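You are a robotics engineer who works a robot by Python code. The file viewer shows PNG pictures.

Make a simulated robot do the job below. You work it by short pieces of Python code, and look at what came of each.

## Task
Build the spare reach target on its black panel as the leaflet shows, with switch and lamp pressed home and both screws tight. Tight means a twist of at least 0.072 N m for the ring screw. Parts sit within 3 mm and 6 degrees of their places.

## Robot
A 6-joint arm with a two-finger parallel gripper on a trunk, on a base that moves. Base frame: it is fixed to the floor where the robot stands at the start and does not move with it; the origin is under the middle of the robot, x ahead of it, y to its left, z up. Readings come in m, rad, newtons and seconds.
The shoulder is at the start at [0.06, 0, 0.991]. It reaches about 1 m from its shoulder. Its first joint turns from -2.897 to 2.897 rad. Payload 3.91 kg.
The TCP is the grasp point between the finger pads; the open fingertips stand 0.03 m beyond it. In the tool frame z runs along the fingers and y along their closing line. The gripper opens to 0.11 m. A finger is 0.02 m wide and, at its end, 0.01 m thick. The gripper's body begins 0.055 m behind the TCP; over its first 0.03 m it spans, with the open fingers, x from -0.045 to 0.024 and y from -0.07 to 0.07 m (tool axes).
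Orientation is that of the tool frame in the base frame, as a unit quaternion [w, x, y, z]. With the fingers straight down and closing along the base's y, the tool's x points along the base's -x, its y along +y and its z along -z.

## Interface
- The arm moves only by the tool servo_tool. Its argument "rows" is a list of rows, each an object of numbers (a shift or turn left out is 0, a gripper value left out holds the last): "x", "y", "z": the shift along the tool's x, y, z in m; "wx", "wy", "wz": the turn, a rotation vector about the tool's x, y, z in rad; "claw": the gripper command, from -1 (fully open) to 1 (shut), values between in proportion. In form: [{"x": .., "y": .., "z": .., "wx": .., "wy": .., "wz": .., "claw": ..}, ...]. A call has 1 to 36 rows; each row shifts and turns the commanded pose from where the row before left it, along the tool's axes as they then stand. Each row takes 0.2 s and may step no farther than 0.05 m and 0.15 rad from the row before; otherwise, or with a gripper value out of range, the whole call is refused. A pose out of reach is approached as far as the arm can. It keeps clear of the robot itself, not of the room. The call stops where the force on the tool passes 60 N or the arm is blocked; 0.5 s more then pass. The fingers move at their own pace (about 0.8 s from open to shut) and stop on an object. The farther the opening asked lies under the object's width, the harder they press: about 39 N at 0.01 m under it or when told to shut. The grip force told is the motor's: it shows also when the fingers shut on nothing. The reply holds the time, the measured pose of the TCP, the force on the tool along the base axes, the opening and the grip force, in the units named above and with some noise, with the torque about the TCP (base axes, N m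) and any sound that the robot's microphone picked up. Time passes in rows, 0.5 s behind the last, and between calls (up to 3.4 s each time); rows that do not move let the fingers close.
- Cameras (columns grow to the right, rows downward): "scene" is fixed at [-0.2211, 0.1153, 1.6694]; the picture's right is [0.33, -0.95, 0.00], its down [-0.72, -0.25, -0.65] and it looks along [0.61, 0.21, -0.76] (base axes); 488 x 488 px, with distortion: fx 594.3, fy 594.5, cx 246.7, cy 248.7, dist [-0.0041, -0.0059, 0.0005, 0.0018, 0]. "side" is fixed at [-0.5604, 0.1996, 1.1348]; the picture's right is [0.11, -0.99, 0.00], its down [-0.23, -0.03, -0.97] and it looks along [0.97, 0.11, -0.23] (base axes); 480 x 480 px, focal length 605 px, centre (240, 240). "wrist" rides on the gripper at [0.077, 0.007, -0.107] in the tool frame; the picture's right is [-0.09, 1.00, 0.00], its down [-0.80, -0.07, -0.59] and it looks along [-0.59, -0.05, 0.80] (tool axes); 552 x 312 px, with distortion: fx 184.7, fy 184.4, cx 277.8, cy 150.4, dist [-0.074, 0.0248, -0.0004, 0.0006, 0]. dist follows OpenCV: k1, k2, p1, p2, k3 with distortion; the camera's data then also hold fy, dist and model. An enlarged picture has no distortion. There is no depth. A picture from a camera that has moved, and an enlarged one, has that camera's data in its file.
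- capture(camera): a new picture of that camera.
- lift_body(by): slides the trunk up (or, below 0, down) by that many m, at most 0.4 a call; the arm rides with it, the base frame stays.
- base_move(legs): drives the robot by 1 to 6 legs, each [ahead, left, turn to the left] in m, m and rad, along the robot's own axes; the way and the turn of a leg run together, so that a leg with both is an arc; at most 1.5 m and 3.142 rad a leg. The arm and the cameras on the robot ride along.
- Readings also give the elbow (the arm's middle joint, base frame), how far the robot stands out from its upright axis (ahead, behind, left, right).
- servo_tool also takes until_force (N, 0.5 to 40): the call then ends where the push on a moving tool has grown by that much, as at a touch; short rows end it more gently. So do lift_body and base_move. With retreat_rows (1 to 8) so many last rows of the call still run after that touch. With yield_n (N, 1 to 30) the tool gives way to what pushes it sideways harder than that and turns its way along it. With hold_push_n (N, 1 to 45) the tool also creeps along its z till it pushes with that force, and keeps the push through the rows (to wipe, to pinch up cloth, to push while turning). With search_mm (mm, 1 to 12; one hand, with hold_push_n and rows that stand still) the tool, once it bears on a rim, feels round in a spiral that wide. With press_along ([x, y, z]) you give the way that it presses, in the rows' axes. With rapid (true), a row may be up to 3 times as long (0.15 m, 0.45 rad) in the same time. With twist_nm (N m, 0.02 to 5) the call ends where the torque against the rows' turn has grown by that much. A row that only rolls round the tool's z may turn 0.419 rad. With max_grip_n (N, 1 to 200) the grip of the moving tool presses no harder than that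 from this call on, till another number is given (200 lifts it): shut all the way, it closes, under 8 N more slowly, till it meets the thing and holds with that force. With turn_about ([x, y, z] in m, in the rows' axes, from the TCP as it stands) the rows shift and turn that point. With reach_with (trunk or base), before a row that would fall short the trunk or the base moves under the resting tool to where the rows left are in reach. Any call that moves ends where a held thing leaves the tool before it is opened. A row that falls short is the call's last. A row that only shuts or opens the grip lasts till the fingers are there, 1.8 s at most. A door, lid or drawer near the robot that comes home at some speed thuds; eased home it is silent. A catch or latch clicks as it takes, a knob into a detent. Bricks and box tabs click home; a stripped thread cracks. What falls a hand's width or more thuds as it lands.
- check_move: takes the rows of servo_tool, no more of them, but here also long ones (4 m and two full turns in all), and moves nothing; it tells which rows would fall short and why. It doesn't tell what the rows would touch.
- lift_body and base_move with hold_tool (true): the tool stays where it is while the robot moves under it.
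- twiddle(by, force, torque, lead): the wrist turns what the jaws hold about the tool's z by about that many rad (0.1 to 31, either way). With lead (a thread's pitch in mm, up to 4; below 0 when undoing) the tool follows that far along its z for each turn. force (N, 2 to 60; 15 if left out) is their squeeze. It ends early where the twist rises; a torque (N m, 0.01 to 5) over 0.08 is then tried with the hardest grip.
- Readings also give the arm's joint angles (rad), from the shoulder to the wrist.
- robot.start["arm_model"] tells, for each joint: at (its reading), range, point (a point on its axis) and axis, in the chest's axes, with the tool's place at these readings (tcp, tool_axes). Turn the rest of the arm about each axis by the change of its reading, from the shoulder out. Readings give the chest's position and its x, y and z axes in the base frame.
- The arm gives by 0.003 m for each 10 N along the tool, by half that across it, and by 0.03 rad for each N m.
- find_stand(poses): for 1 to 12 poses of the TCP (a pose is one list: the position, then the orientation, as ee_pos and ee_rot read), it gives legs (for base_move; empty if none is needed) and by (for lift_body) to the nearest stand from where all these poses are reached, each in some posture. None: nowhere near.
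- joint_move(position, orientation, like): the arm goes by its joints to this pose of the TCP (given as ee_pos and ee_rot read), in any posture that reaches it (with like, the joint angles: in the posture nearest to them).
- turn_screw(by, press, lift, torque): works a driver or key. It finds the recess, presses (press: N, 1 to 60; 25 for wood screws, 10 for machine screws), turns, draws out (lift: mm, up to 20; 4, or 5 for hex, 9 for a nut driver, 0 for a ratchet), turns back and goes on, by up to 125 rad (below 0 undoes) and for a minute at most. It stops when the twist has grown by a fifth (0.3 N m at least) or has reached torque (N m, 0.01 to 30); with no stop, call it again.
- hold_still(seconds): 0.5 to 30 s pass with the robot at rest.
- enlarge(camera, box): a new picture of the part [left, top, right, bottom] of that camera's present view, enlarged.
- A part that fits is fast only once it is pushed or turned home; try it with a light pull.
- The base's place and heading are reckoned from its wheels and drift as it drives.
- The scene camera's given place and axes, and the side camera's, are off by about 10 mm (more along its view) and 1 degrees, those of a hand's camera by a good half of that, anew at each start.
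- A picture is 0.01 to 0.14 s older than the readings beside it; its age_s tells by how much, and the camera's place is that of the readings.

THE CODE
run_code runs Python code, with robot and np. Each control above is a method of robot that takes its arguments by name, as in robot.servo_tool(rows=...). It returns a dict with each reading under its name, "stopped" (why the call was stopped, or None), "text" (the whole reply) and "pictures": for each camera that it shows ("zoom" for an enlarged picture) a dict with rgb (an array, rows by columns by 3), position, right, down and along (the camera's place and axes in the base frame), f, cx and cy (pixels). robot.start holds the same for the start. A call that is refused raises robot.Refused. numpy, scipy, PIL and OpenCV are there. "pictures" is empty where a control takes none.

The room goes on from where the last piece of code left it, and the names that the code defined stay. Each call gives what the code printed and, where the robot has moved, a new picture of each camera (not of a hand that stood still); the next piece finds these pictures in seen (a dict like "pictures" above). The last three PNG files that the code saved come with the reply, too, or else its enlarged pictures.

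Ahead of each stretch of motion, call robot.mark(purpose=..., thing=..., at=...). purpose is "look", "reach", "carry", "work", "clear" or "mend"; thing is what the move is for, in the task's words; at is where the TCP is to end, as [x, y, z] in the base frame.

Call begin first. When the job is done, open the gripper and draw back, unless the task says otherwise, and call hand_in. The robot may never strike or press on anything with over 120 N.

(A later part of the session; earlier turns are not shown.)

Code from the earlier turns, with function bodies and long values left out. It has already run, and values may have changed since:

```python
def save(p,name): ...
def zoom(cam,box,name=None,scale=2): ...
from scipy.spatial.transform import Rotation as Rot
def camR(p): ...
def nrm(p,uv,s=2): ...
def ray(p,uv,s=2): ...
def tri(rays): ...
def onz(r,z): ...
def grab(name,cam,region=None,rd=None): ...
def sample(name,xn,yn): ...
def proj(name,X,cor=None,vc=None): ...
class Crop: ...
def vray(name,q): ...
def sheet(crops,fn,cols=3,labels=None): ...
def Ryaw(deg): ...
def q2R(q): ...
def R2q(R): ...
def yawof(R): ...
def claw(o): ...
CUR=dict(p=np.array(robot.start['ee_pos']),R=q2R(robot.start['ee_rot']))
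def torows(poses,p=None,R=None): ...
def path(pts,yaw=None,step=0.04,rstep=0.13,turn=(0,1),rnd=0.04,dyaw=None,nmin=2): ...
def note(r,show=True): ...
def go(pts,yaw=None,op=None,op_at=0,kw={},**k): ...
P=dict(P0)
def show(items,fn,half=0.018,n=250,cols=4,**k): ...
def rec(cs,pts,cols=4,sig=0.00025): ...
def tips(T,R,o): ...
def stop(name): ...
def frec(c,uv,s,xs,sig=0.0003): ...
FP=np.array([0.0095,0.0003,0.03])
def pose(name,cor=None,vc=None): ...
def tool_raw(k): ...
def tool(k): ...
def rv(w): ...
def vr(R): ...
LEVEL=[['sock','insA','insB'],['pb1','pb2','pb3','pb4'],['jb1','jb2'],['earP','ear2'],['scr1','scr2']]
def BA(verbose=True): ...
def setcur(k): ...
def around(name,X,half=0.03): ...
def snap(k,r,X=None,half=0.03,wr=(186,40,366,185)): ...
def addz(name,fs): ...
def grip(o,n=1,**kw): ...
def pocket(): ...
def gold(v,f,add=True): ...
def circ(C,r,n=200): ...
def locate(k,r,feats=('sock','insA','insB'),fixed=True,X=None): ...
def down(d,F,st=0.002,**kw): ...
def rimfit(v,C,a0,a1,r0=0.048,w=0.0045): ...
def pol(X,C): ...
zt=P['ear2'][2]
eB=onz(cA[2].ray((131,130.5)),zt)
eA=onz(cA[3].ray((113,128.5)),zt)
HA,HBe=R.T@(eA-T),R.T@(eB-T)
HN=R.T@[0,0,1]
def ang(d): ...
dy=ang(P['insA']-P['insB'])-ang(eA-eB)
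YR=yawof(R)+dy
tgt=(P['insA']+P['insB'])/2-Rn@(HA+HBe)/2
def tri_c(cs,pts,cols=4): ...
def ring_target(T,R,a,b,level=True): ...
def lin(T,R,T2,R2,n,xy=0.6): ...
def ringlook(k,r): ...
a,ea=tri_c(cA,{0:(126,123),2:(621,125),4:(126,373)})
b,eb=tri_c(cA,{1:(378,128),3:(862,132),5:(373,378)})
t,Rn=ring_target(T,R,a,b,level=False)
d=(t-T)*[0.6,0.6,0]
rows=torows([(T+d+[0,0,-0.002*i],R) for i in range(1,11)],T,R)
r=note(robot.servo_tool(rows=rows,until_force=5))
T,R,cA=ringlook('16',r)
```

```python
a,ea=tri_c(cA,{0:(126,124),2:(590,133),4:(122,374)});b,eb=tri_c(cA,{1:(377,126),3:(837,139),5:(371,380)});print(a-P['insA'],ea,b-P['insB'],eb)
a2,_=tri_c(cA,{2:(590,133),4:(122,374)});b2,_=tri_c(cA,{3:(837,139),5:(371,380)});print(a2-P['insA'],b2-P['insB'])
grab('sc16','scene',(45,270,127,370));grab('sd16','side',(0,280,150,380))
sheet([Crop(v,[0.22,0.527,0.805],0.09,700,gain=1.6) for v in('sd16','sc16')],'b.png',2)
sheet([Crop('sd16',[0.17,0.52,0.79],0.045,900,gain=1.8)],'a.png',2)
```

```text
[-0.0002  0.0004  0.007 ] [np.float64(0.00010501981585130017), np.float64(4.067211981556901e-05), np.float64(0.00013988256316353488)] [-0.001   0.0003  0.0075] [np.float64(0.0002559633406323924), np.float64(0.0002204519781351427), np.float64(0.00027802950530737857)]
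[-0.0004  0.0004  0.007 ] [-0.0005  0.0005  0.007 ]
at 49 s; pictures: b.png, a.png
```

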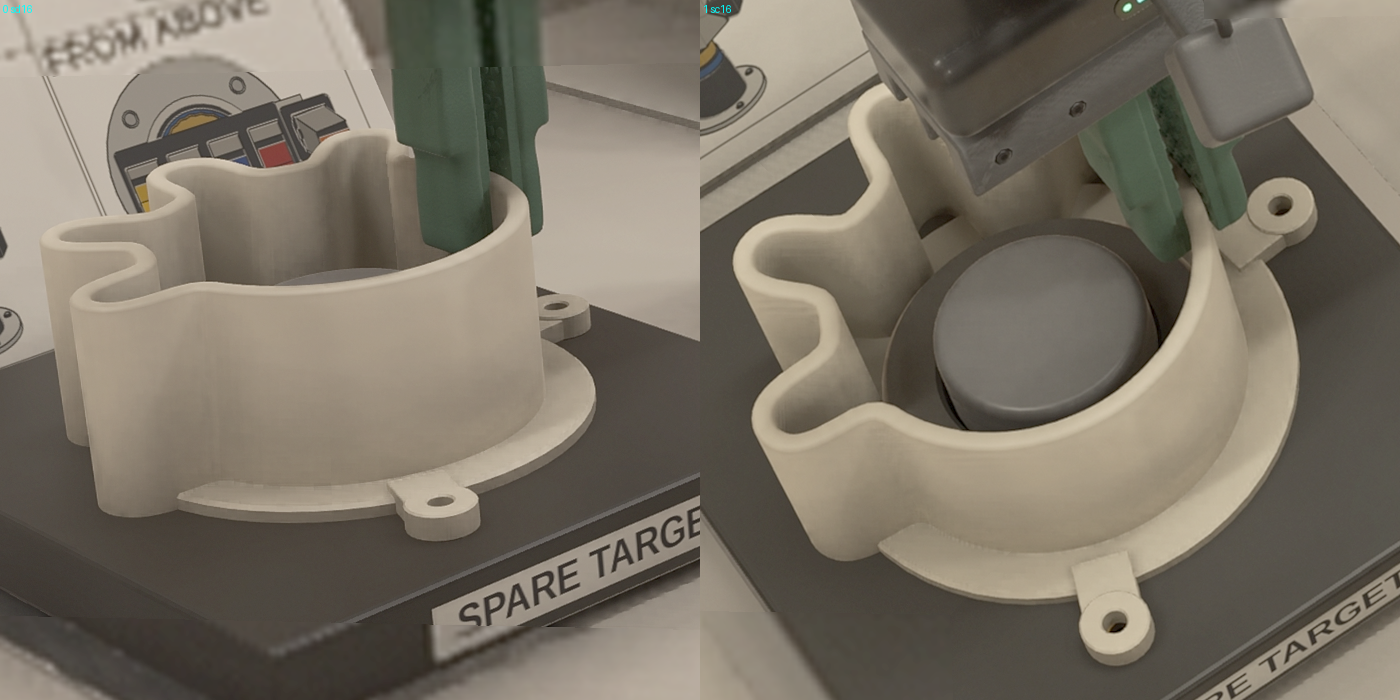

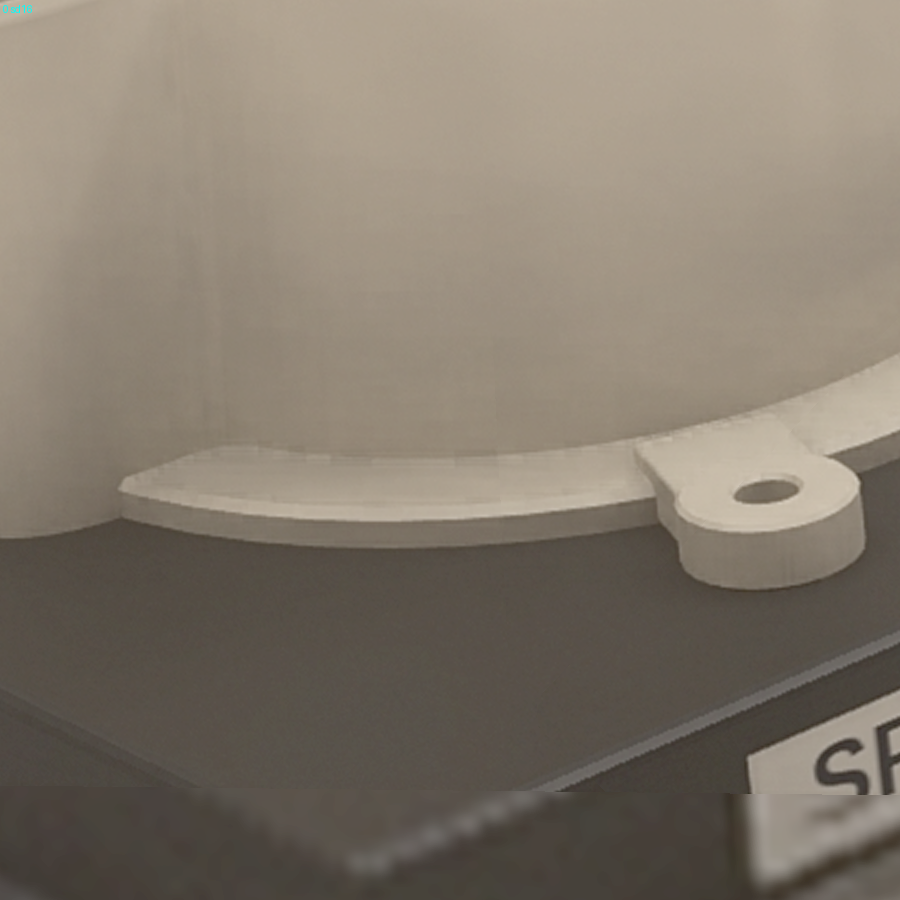

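```python
rows=torows([(T+np.array([0.0005,-0.0006,0]),R),(T+np.array([0.0005,-0.0006,-0.0008]),R)],T,R)
r=note(robot.servo_tool(rows=rows))
T,R,cA=ringlook('17',r)
```

```text
t: 49.5 | ee_pos: [0.2592, 0.5019, 0.8531] | ee_rot: [-0.001, -0.482, 0.876, 0.0] | ft_force: [0.3, 1.8, -1.2] | ft_torque: [-0.08, 0.0, -0.03] | opening: 0.0054 | grasp_force: 37.3 | joint angles: [-1.312, 0.824, 0.0, 1.412, 0.0, 0.904, 0.307] | joints allow a turn about the tool's z of: [2.618, -3.316] | robot x, y, heading: [0.0007, 0.0015, 0.001] | chest position: [0.0008, 0.001, 0.991]
at 50 s; pictures: scene, wrist, side, a.png
```

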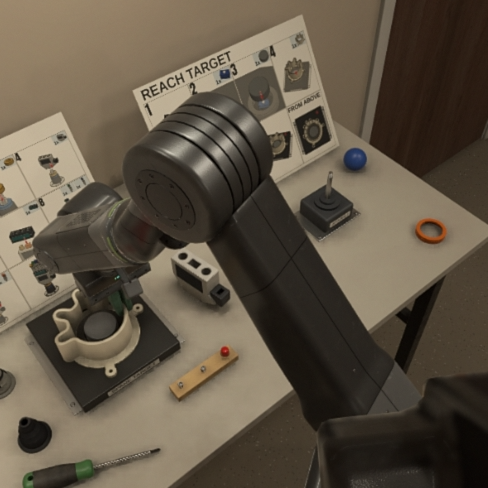

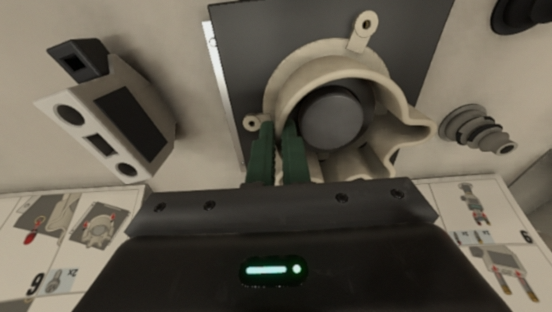

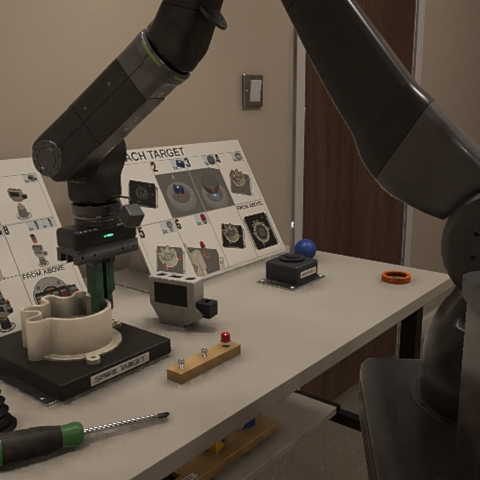

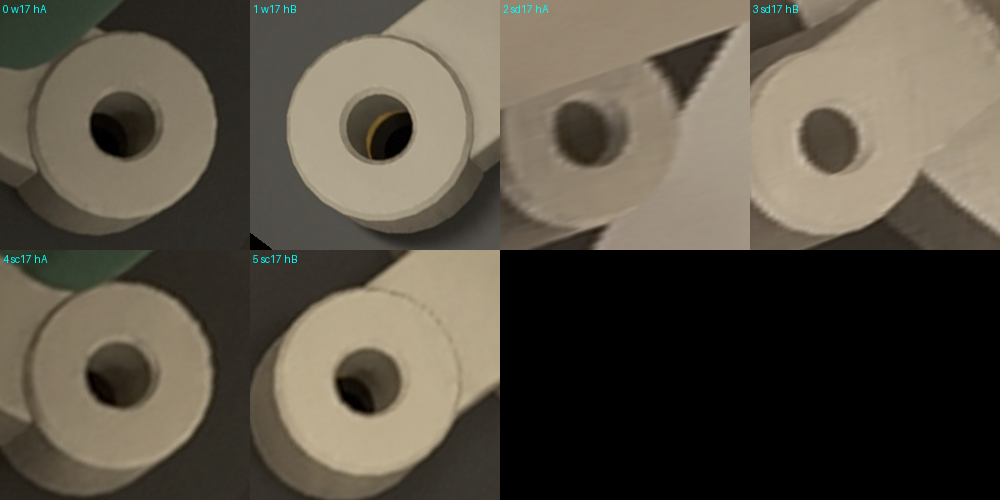

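```python
a2,_=tri_c(cA,{2:(591,133),4:(123,374)});b2,_=tri_c(cA,{3:(838,139),5:(370,380)});print(a2-P['insA'],b2-P['insB'])
print(P['scr1'],P['scr2'])
sheet([Crop('sd0',P['scr1']-[0,0,.005],0.0125,500,gain=1.3).cross([P['scr1']-[0,0,z] for z in(0,.005,.011)]).dots(circ(P['scr1']-[0,0,.0045],.0046)).dots(circ(P['scr1']-[0,0,.0012],.0046)),
Crop('sd0',P['scr2']-[0,0,.005],0.0125,500,gain=1.3).cross([P['scr2']-[0,0,z] for z in(0,.005,.011)]),
Crop('sd0',[0.2532,0.3165,0.786],0.0175,500,gain=1.3).cross([[0.2532,0.3165,z] for z in(.775,.78,.785,.79,.795)]),
Crop('w1',[0.2532,0.3165,0.786],0.0175,500,gain=1.3).cross([[0.2532,0.3165,z] for z in(.775,.78,.785,.79,.795)])],'a.png',2)
```

```text
[-0.0004  0.0001  0.0069] [-0.0008  0.0002  0.007 ]
[0.1758 0.3659 0.7857] [0.2146 0.3411 0.7857]
at 50 s; pictures: a.png
```

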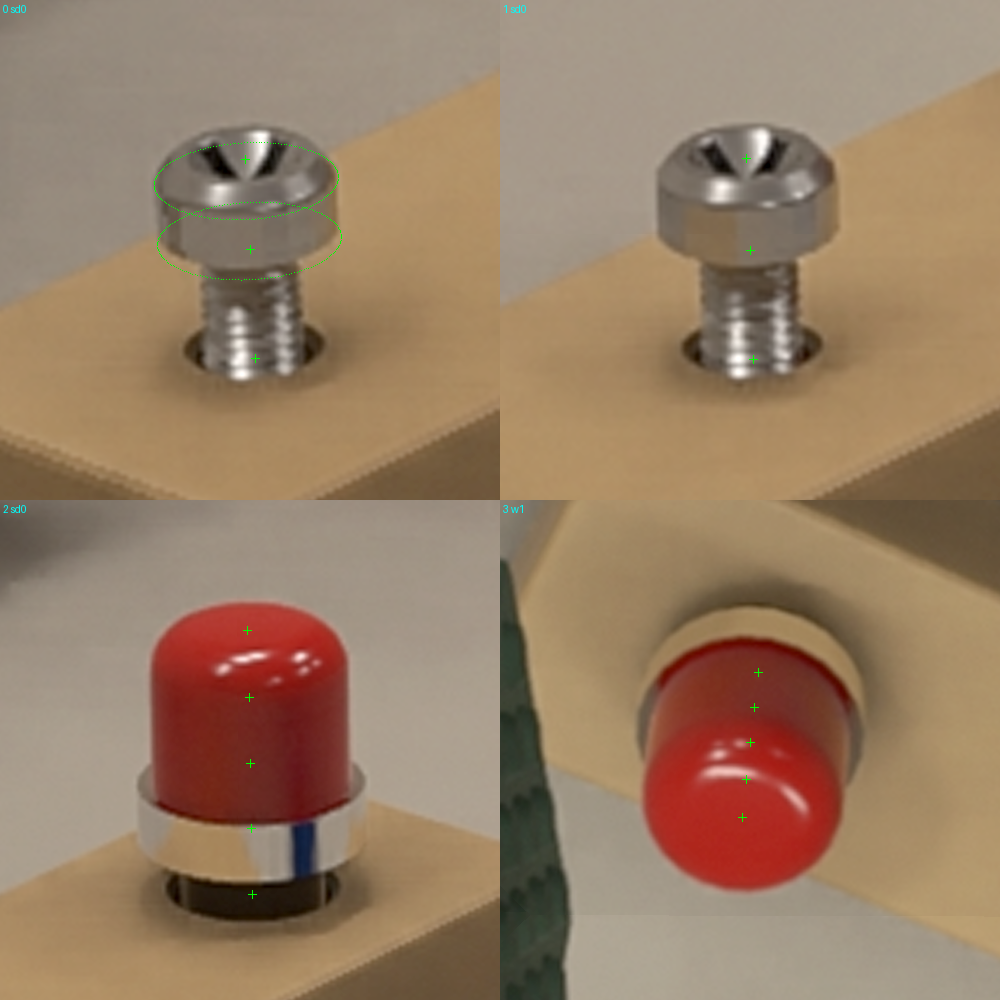

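```python
rows=torows([(T+np.array([0.0006,0.0002,-0.0002]),R),(T+np.array([0.0006,0.0002,-0.0009]),R)],T,R)+[{},dict(claw=claw(0.016))]
r=note(robot.servo_tool(rows=rows))
CUR.update(p=T+[0.0006,0.0002,-0.002],R=R.copy())
S=P['scr1'].copy()
robot.mark(purpose='reach',thing='first ring screw',at=[float(S[0]),float(S[1]),0.812])
r=go([[CUR['p'][0],CUR['p'][1],0.915],[S[0],S[1],0.89],[S[0],S[1],0.826]],80,op=0.024,op_at=5,turn=(.2,.85),rnd=0.035,step=0.04)
snap('18',r,wr=(232,85,324,185))
ok=addz('w18',['scr1','scr2','tip','pb2']);print(ok)
grab('sc18','scene',(85,280,167,390));grab('sd18','side',(66,298,146,378))
P['hA']=P['insA']+[0,0,.0067];P['hB']=P['insB']+[0,0,.0067]
cA=show([('w18',f) for f in ok],'a.png',half=0.012,gain=1.2,plane=True)
cB=show([(v,f) for v in('sd18','sc18') for f in ('hA','hB')],'b.png',half=0.012,gain=1.2,plane=True)
```

```text
t: 50.8 | ee_pos: [0.2614, 0.5014, 0.8499] | ee_rot: [-0.001, -0.483, 0.876, 0.0] | ft_force: [-1.3, -0.2, 1.2] | mean force: [-0.48, 0.08, 0.82] | ft_torque: [-0.02, 0.02, 0.02] | opening: 0.0166 | grasp_force: 0.1 | joint angles: [-1.309, 0.829, 0.0, 1.408, 0.002, 0.904, 0.302] | joints allow a turn about the tool's z of: [2.618, -3.316] | robot x, y, heading: [0.0007, 0.0015, 0.001] | chest position: [0.0008, 0.0009, 0.991]
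t: 53.0 | ee_pos: [0.1768, 0.3648, 0.8238] | ee_rot: [0.0, -0.642, 0.766, -0.001] | ft_force: [1.2, -0.3, -1.1] | ft_torque: [-0.02, -0.01, -0.02] | opening: 0.0242 | grasp_force: 0.1 | joint angles: [-1.433, 0.663, 0.0, 1.913, -0.002, 0.565, 0.037] | joints allow a turn about the tool's z of: [2.967, -2.967] | robot x, y, heading: [0.0007, 0.0015, 0.001] | chest position: [0.0005, 0.0005, 0.991]
rows 9 cmd [0.1758 0.3659 0.826 ] err mm [ 0.9549 -1.11   -2.2   ] rot err [-0.0015 -0.0013 -0.0012]
['scr1', 'scr2', 'tip', 'pb2']
at 53 s; pictures: scene, wrist, side, a.png, b.png
```

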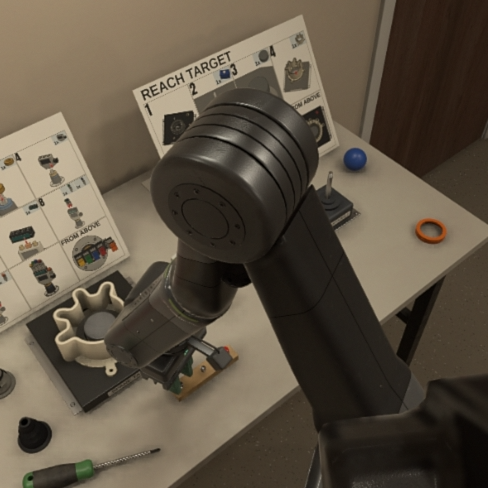

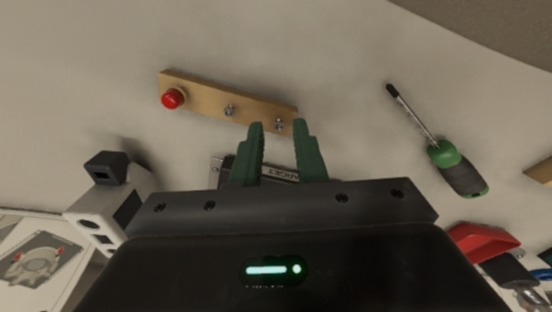

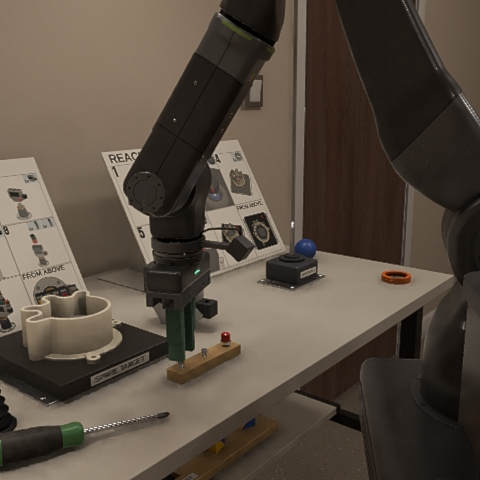

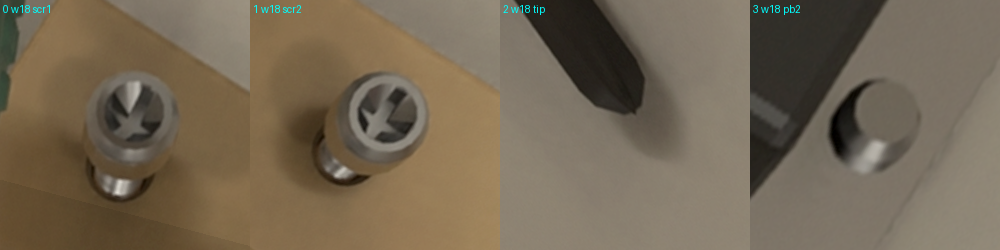

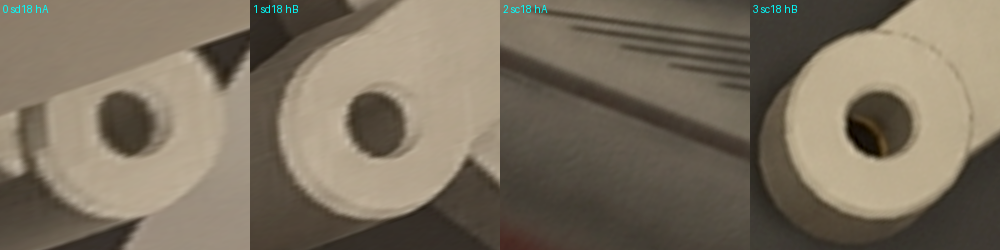

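```python
rec(cA,{0:(133.5,112,.6),1:(388,112.5,.6),2:(635,114,1),3:(885.5,110,.6)});BA(False)
T,R=tool('18');S=P['scr1'].copy();print(T,S,R[:2,2],yawof(R))
r=note(robot.servo_tool(rows=lin(T,R,np.array([S[0],S[1],S[2]+0.0305-0.0040]),Ryaw(80),4),until_force=3))
snap('19',r,wr=(232,105,324,157))
ok=addz('w19',['scr1','scr2','tip','pb2']);print(ok)
cA=show([('w19',f) for f in ok],'a.png',half=0.012,gain=1.2,plane=True)
T,R=tool('19');print(T)
cF=[Crop(v,S,0.02,500,gain=1.6).cross(tips(T,R,r['opening']+2*FP[1]),(255,0,0)).cross(S) for v in ('sd19','w19')];sheet(cF,'b.png',2)
```

```text
[0.1763 0.3644 0.8239] [0.1759 0.366  0.786 ] [ 0.0012 -0.0024] 80.02225180567854
t: 54.3 | ee_pos: [0.1756, 0.3668, 0.8133] | ee_rot: [0.0, -0.642, 0.766, -0.001] | ft_force: [-0.3, 0.0, -0.1] | ft_torque: [0.0, -0.01, -0.04] | opening: 0.0242 | grasp_force: 0.0 | joint angles: [-1.435, 0.691, 0.0, 1.909, -0.002, 0.541, 0.038] | joints allow a turn about the tool's z of: [2.967, -2.967] | robot x, y, heading: [0.0007, 0.0015, 0.001] | chest position: [-0.0013, 0.0021, 0.9907]
['scr1', 'scr2', 'tip', 'pb2']
[0.1759 0.367  0.8138]
at 54 s; pictures: scene, wrist, side, a.png, b.png
```

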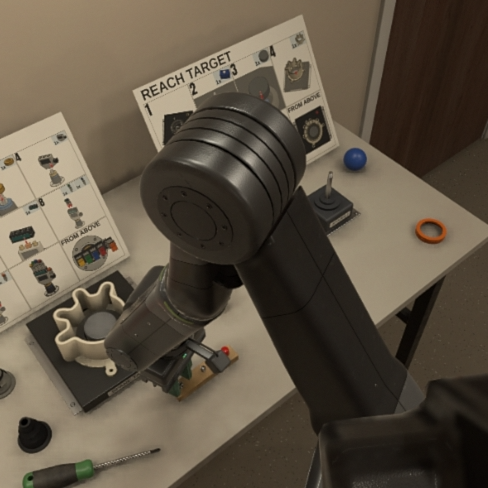

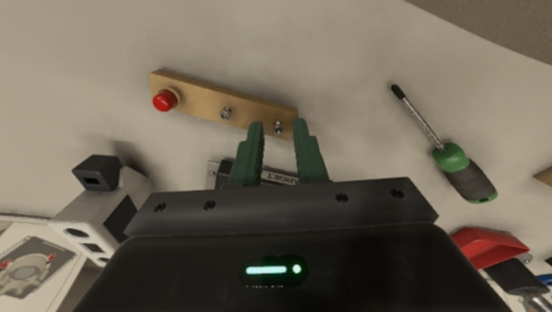

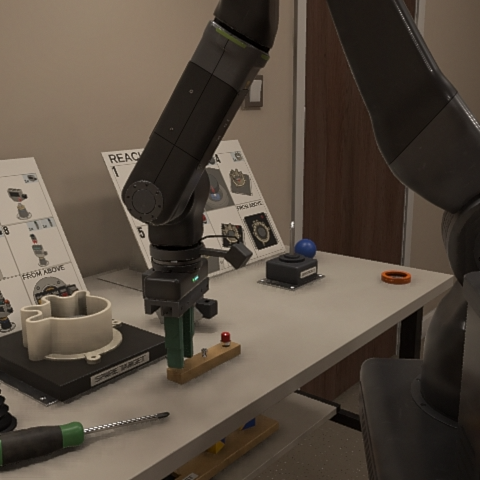

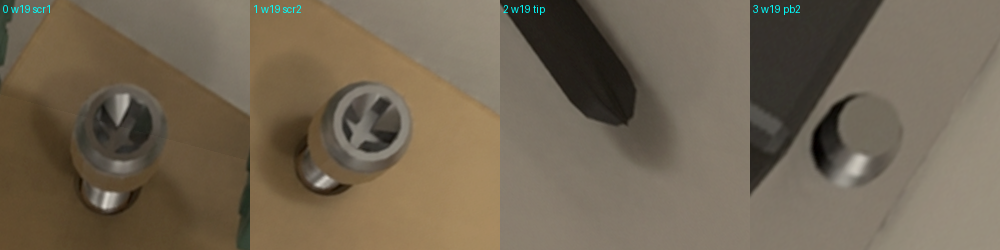

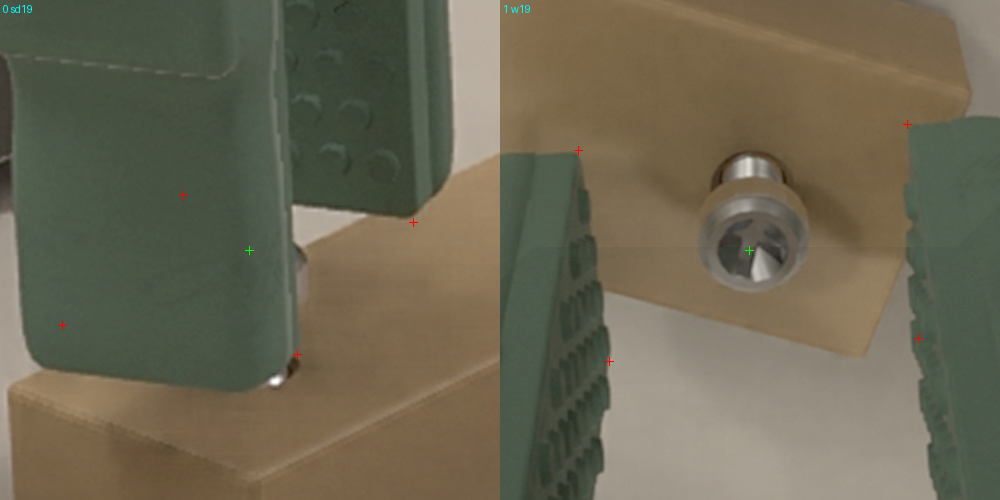

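```python
rec(cA,{0:(122,125,.6),1:(370,122.5,.6),2:(627,125,1),3:(869.5,125,.6)});frec(cF[0],(412,218),-1,1);frec(cF[1],(78,152),-1,1);frec(cF[1],(409,124),1,1);BA(False)
T,R=tool('19');S=P['scr1'].copy();print(T,S,FP)
t=np.array([S[0],S[1],S[2]+0.0303-0.0039]);t[:2]=T[:2]+(t-T)[:2]*0.7
rows=torows([(t,R)],T,R)+[dict(claw=1)]
r=note(robot.servo_tool(rows=rows,max_grip_n=25))
snap('20',r,wr=(232,105,324,157))
ok=addz('w20',['scr1','scr2','tip','pb2']);print(ok)
cA=show([('w20',f) for f in ok],'a.png',half=0.012,gain=1.2,plane=True)
T,R=tool('20');print(T)
cF=[Crop(v,S,0.02,500,gain=1.6).cross(tips(T,R,r['opening']+2*FP[1]),(255,0,0)).cross(S) for v in ('sd20','w20')];sheet(cF,'b.png',2)
```

```text
[0.1761 0.3668 0.8141] [0.1759 0.366  0.786 ] [0.0098 0.0009 0.03  ]
t: 55.6 | ee_pos: [0.175, 0.365, 0.8112] | ee_rot: [0.0, -0.642, 0.766, 0.0] | ft_force: [-0.3, 0.3, 0.0] | ft_torque: [-0.01, 0.0, 0.03] | opening: 0.0077 | grasp_force: 27.9 | joint angles: [-1.435, 0.695, 0.0, 1.913, 0.002, 0.532, 0.035] | joints allow a turn about the tool's z of: [2.967, -2.967] | robot x, y, heading: [0.0007, 0.0015, 0.001] | chest position: [-0.0013, 0.0022, 0.9907]
['scr1', 'scr2', 'tip', 'pb2']
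[0.1756 0.3659 0.8116]
at 56 s; pictures: scene, wrist, side, a.png, b.png
```

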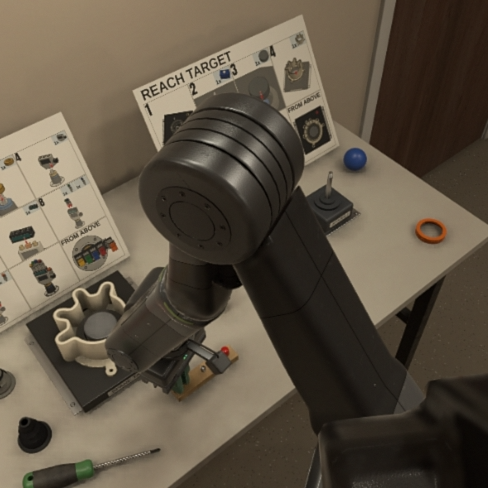

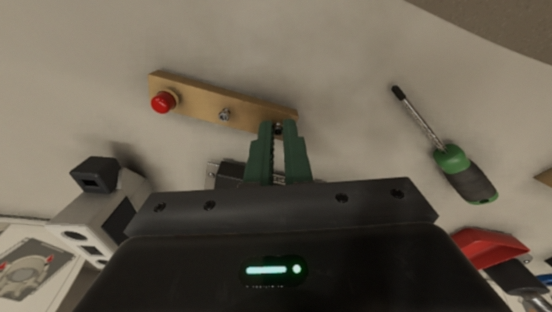

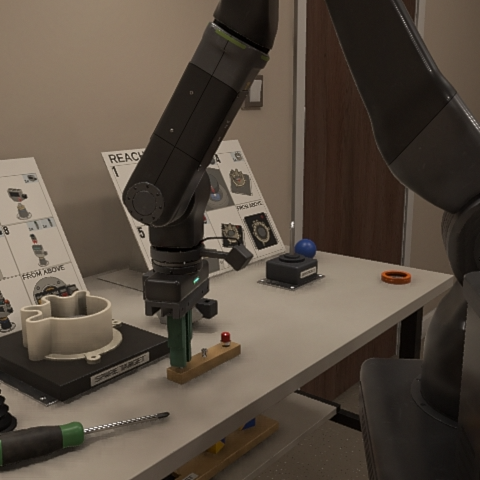

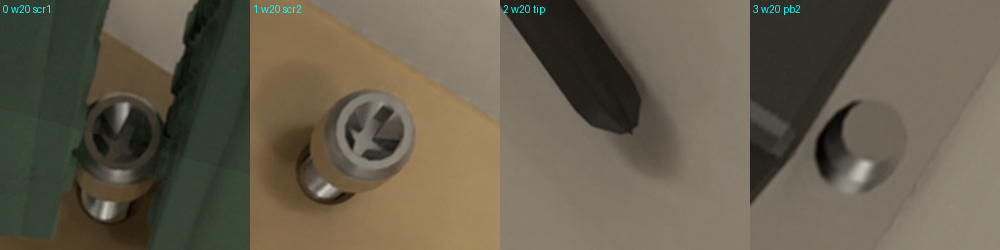

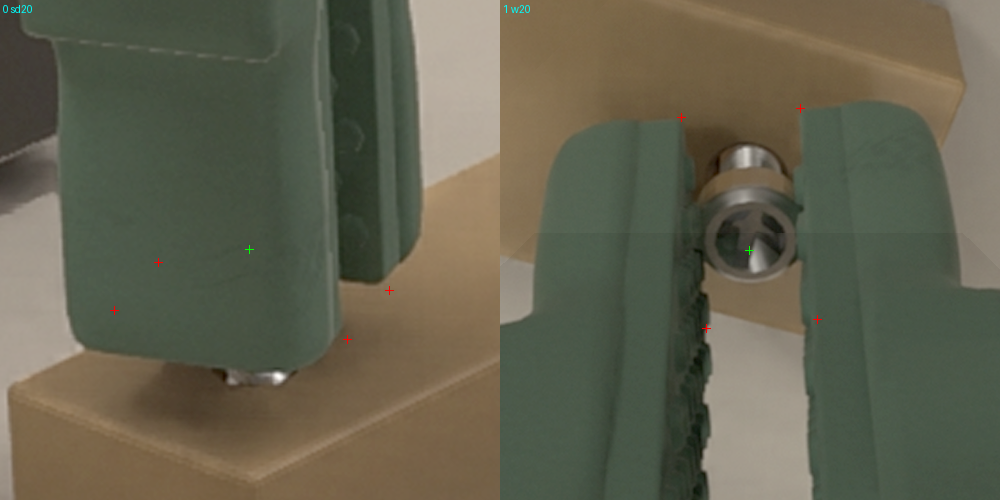

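```python
rec(cA,{1:(373,130,.6),2:(631,133,1),3:(874,131,.6)});frec(cF[0],(383,284),-1,1);BA(False)
T,R=tool('20');S=onz(cA[0].ray((122.5,133)),P['scr1'][2]);HS=R.T@(S-T);print(T,HS)
B=P['insB']+[0.0002,0.0001,0]
tgt=B-Ryaw(80)@HS;tgt[2]=0.843
setcur('20')
robot.mark(purpose='carry',thing='first ring screw',at=[float(tgt[0]),float(tgt[1]),0.827])
r=go([[T[0],T[1],0.862],[tgt[0],tgt[1],0.862],tgt],80,rnd=0.025,step=0.025)
snap('21',r,X=B+[0,0,0.015],wr=(232,85,324,150))
ok=addz('w21',['insA','scr2','tip','pb2','pb3']);print(ok)
T,R=tool('21');print(T,T+R@HS-B)
P['hA']=P['insA']+[0,0,.0067];P['hB']=P['insB']+[0,0,.0067]
cA=show([('w21',f) for f in ['hA','hB','pb2','pb3']],'a.png',half=0.012,gain=1.2,plane=True)
ax=[T+R@(HS+[0,0,z]) for z in(0,.004,.008,.012,.016,.02)]
cF=[Crop(v,B+[0,0,0.018],0.022,500,gain=1.6).cross(ax).cross([P['insB'],P['hB']],(255,0,0)) for v in ('sd21','w21','sc21')];sheet(cF,'b.png',2)
```

```text
[0.1756 0.3662 0.812 ] [ 0.0004 -0.0001  0.0261]
t: 57.8 | ee_pos: [0.1573, 0.4831, 0.8431] | ee_rot: [0.0, -0.642, 0.766, 0.0] | ft_force: [0.3, 0.6, 0.0] | ft_torque: [-0.02, 0.02, 0.02] | opening: 0.0077 | grasp_force: 28.2 | joint angles: [-1.501, 0.768, 0.0, 1.573, 0.0, 0.801, 0.103] | joints allow a turn about the tool's z of: [2.793, -2.967] | robot x, y, heading: [0.0007, 0.0015, 0.001] | chest position: [-0.0014, 0.0026, 0.9907]
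rows 9 cmd [0.1595 0.4821 0.843 ] err mm [-2.181   0.9855  0.1   ] rot err [ 0.      0.     -0.0012]
['insA', 'pb2', 'pb3']
[0.1576 0.4828 0.8429] [-0.0019  0.0007  0.0311]
at 58 s; pictures: scene, wrist, side, a.png, b.png
```

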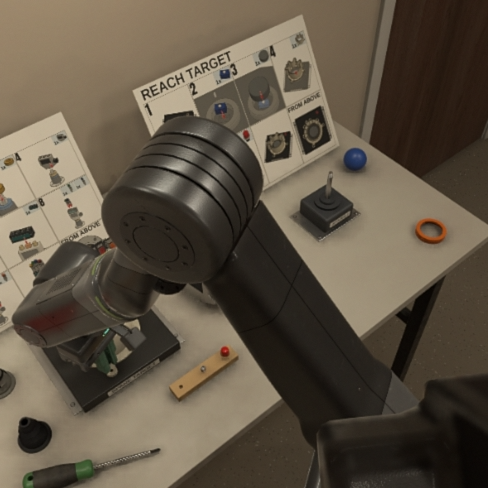

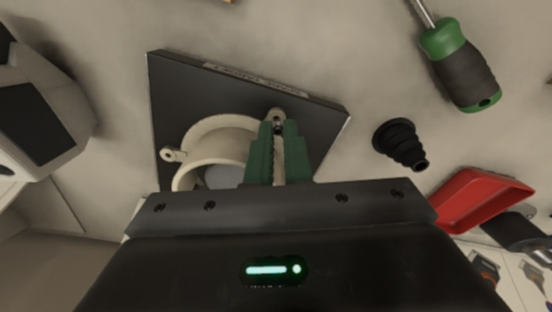

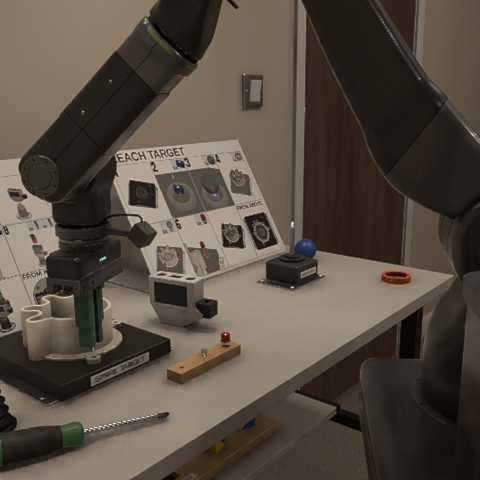

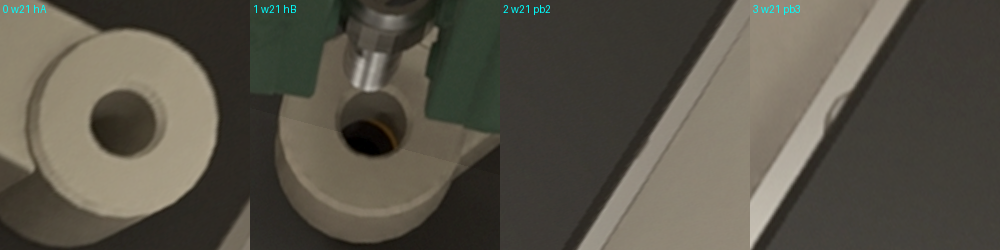

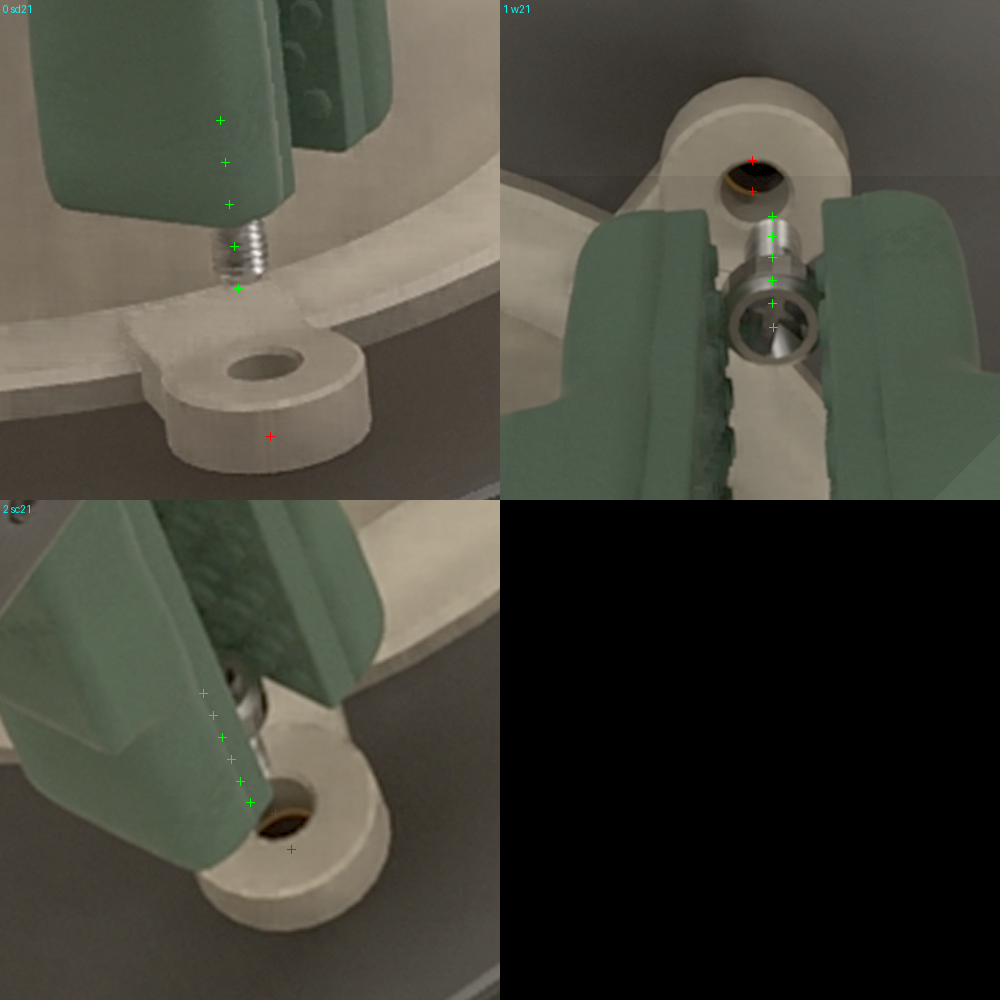

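```python
P['eA']=P['hA'].copy();P['eB']=P['hB'].copy();LEVEL.append(['eA','eB'])
for c in cA+cB: c.f={'hA':'eA','hB':'eB'}.get(c.f,c.f)
rec(cB,{0:(635,122),1:(385,122),3:(882,121,.6)});rec(cA,{0:(128,121,.6),1:(372,119,.6)})
frec(cF[0],(346,152),-1,1);frec(cF[2],(335,207),-1,1);frec(cF[1],(205,210),-1,1);frec(cF[1],(323,199),1,1)
BA(False);T,R=tool('21');print(P['eA']-P['insA'],P['eB']-P['insB'])
tip,e=tri([cF[0].ray((242,276)),cF[1].ray((272.5,240))]);HT=R.T@(tip-T);print(T,tip,e,HT,HS)
HT=np.array([(HT[0]+HS[0])/2,(HT[1]+HS[1])/2,HT[2]])
B=(P['insB']*0.6+P['eB']*0.4);B[2]=P['eB'][2]
t=B+[0,0,0.002]-R@HT;print(t-T)
r=note(robot.servo_tool(rows=lin(T,R,t,R,3,xy=.67),until_force=2))
def screwlook(k,r,ear='B'):
    B=P['e'+ear];snap(k,r,X=B+[0,0,0.01],wr=(232,98,324,150));addz('w'+k,['eA' if ear=='B' else 'eB'])
    T,R=tool(k);print(T,'yaw',yawof(R),'tip-ins',T+R@HT-P['ins'+ear])
    cA=show([('w'+k,f) for f in ['eA','eB']],'a.png',half=0.012,gain=1.2,plane=True)
    cF=[Crop(v+k,B+[0,0,0.008],0.02,500,gain=1.6).cross([T+R@HS,T+R@HT]).cross([P['ins'+ear],B],(255,0,0)).cross(tips(T,R,r['opening']+2*FP[1]),(0,0,255)) for v in ('sd','w','sc')];sheet(cF,'b.png',2)
    return T,R,cA,cF
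T,R,cA,cF=screwlook('22',r)
```

```text
[-0.0009 -0.0015  0.009 ] [ 0.     -0.0003  0.0082]
[0.1581 0.4825 0.8432] [0.1581 0.4821 0.8019] [np.float64(9.683355799307664e-05), np.float64(9.683355799292854e-05)] [ 0.0004 -0.      0.0413] [ 0.0004 -0.0001  0.0261]
[ 0.0011 -0.0006 -0.0059]
t: 58.8 | ee_pos: [0.1591, 0.4824, 0.8373] | ee_rot: [0.0, -0.642, 0.766, 0.0] | ft_force: [-0.3, 0.8, -0.1] | ft_torque: [0.0, -0.02, -0.02] | opening: 0.0077 | grasp_force: 28.5 | joint angles: [-1.499, 0.778, 0.0, 1.573, 0.002, 0.789, 0.099] | joints allow a turn about the tool's z of: [2.793, -2.967] | robot x, y, heading: [0.0007, 0.0015, 0.001] | chest position: [-0.0014, 0.0026, 0.9907]
[0.1596 0.4831 0.8371] yaw 80.09456545503377 tip-ins [0.0004 0.001  0.01  ]
at 59 s; pictures: scene, wrist, side, a.png, b.png
```

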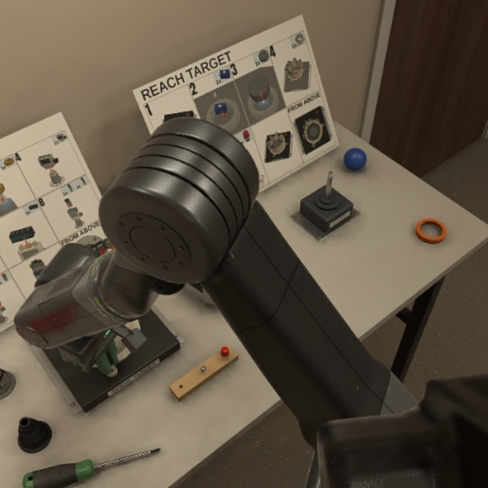

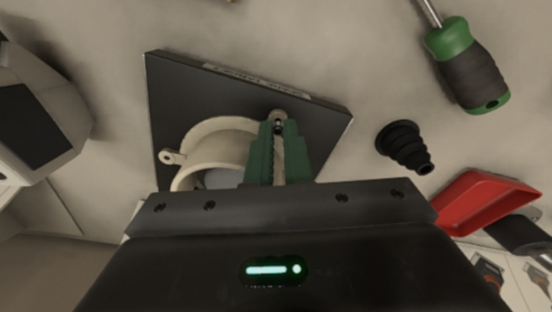

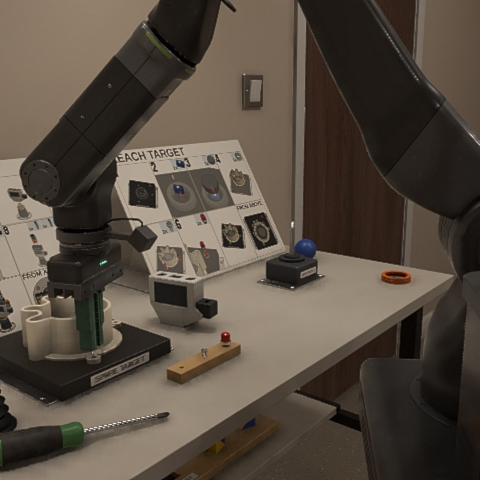

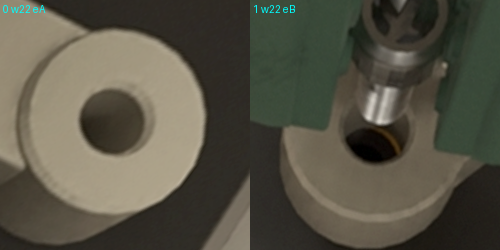

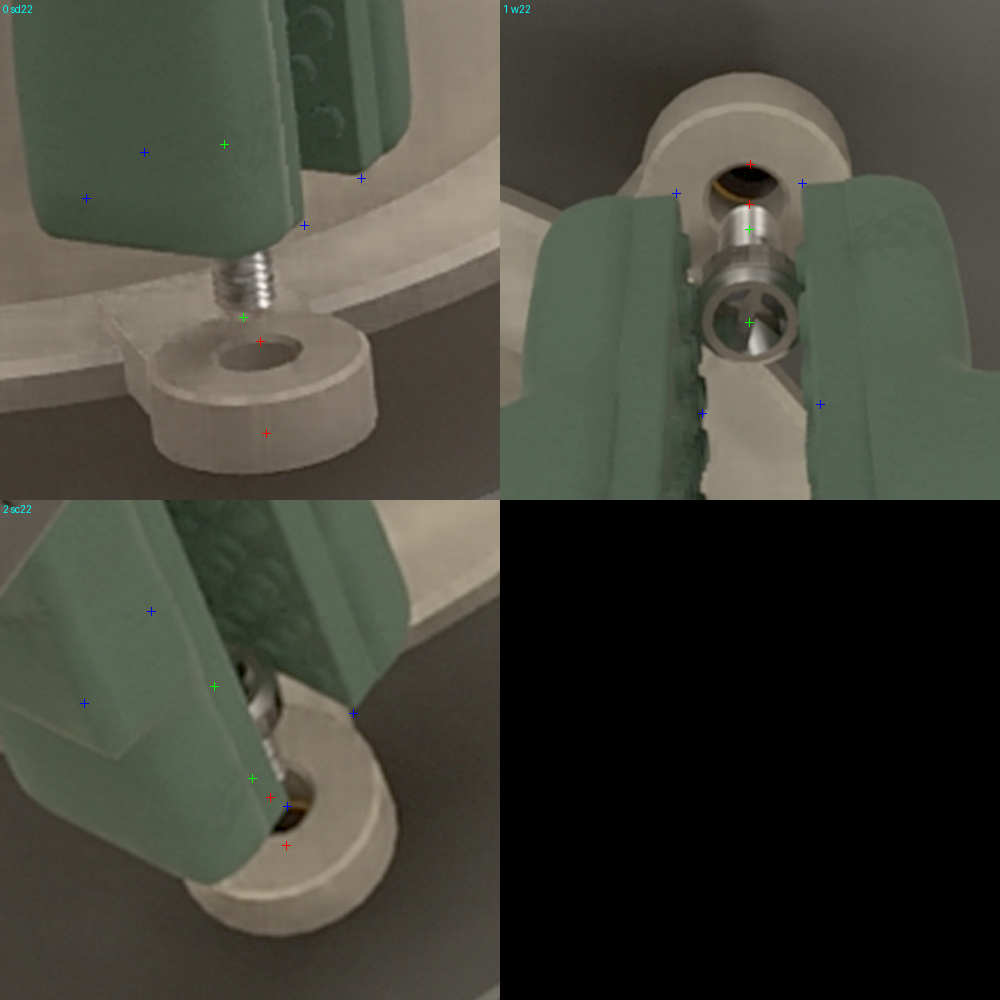

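```python
rec(cB,{0:(135,122)});rec(cA,{0:(117,120,.6),1:(376,127,.6)})
frec(cF[0],(361,174),-1,1);frec(cF[2],(352,209),-1,1)
BA(False);T,R=tool('22');print(P['eA']-P['insA'],P['eB']-P['insB'])
tip,e=tri([cF[0].ray((245,306)),cF[1].ray((249.5,227))]);print(T,R.T@(tip-T),e,'tip-ins',tip-P['insB'],T+R@HT-P['insB'])
```

```text
[0.0008 0.0002 0.0068] [0.0005 0.0003 0.007 ]
[0.1597 0.483  0.8373] [0.0008 0.0001 0.0406] [np.float64(0.00017738002534278536), np.float64(0.000177380025342775)] tip-ins [0.0004 0.0006 0.011 ] [0.0006 0.001  0.0103]
at 59 s; pictures: none, as the robot has not moved
```

```python
d=np.array([-0.0003,-0.0006,0])
rows=torows([(T+d+[0,0,-0.002*i],R) for i in range(1,9)],T,R)
r=note(robot.servo_tool(rows=rows,until_force=3))
T,R,cA,cF=screwlook('23',r)
```

```text
t: 60.8 | ee_pos: [0.1592, 0.4824, 0.8273] | ee_rot: [0.0, -0.643, 0.766, 0.001] | ft_force: [-2.3, 0.1, -1.0] | ft_torque: [0.03, 0.05, 0.0] | opening: 0.0077 | grasp_force: 27.5 | joint angles: [-1.499, 0.798, 0.0, 1.58, 0.002, 0.763, 0.099] | joints allow a turn about the tool's z of: [2.793, -2.967] | robot x, y, heading: [0.0007, 0.0015, 0.001] | chest position: [-0.0006, 0.0018, 0.9895] | stopped in row 7: the force on the tool changed by as much as was asked; the commanded pose now lies on the row's line, as far along as the tool got
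[0.1592 0.4824 0.8272] yaw 80.01997396638674 tip-ins [0.0001 0.0004 0.0002]
at 61 s; pictures: scene, wrist, side, a.png, b.png
```

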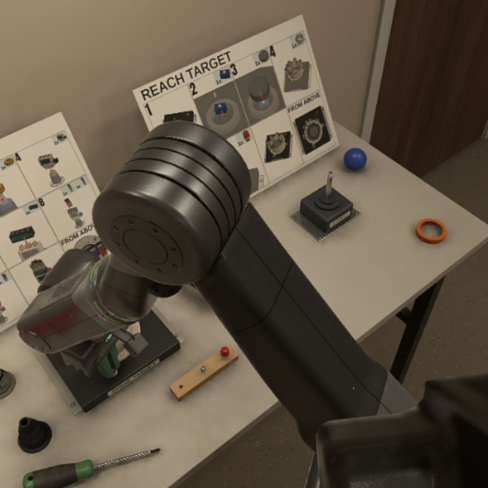

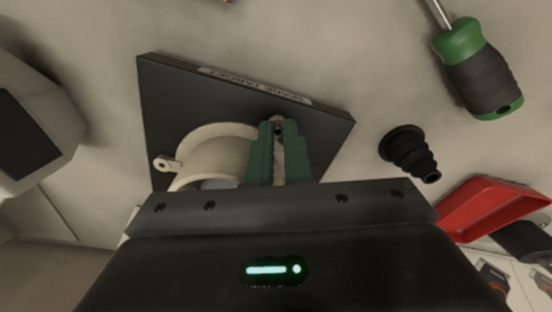

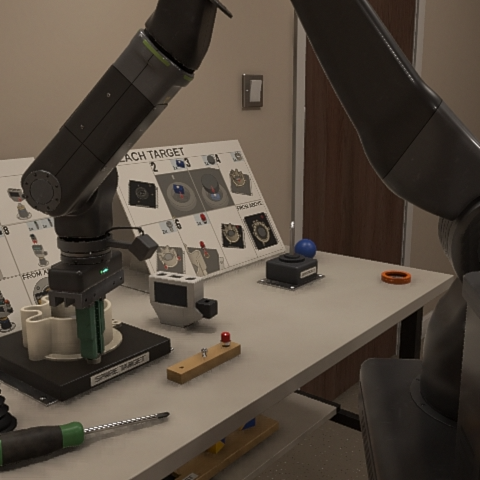

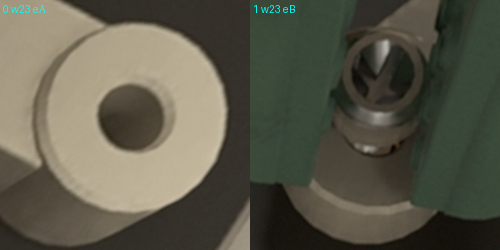

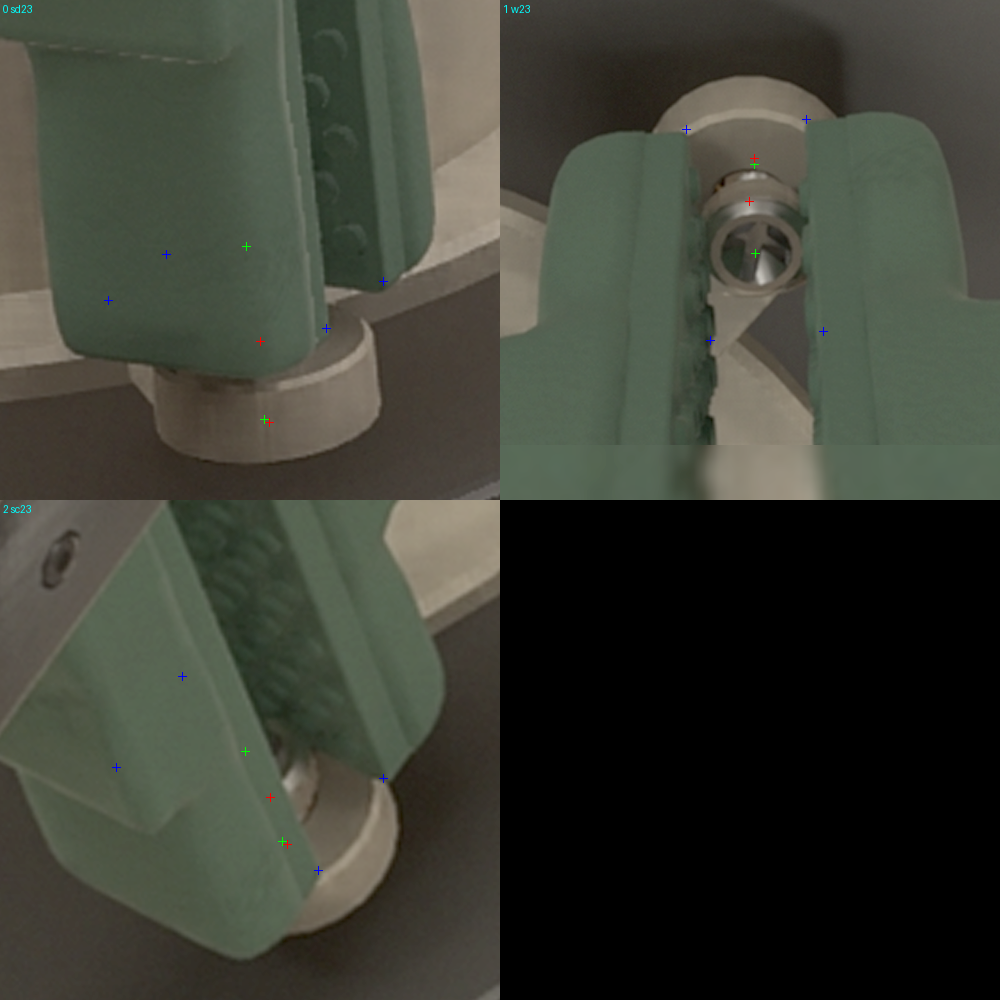

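```python
frec(cF[0],(384,290),-1,1);frec(cF[2],(389,283),-1,1);rec(cA,{0:(137,117,.6)});BA(False);T,R=tool('23');print('head',T+R@HS-P['insB'])
robot.mark(purpose='work',thing='first ring screw',at=[float(T[0]),float(T[1]),0.823])
r=note(robot.servo_tool(rows=torows([(T+[-0.0003,-0.0001,-0.0008],R)],T,R)))
r=note(robot.twiddle(by=6.3,force=15,lead=0.8))
T,R,cA,cF=screwlook('24',r)
```

```text
head [-0.0001  0.0001  0.0148]
t: 61.1 | ee_pos: [0.1592, 0.4824, 0.8273] | ee_rot: [0.001, -0.643, 0.766, 0.001] | ft_force: [-3.9, 2.0, 4.6] | ft_torque: [0.0, 0.11, 0.0] | opening: 0.0077 | grasp_force: 27.5 | joint angles: [-1.497, 0.798, 0.0, 1.58, 0.003, 0.761, 0.096] | joints allow a turn about the tool's z of: [2.793, -2.967] | robot x, y, heading: [0.0007, 0.0015, 0.001] | chest position: [-0.0009, 0.0015, 0.9897]
t: 77.7 | ee_pos: [0.159, 0.4825, 0.8239] | ee_rot: [-0.004, -0.632, 0.775, -0.003] | ft_force: [-0.2, 0.6, 0.2] | mean force: [-0.11, 0.06, -0.53] | ft_torque: [0.0, -0.02, -0.01] | opening: 0.0149 | grasp_force: 0.1 | joint angles: [-1.499, 0.803, 0.0, 1.574, 0.002, 0.771, 0.127] | robot x, y, heading: [0.0007, 0.0015, 0.001] | chest position: [-0.0005, 0.0016, 0.9896] | fingers rolled: 6.301 | strokes: 4
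[0.1587 0.4825 0.8242] yaw 78.45568754930447 tip-ins [-0.0006  0.0001 -0.0029]
at 78 s; pictures: scene, wrist, side, a.png, b.png
```

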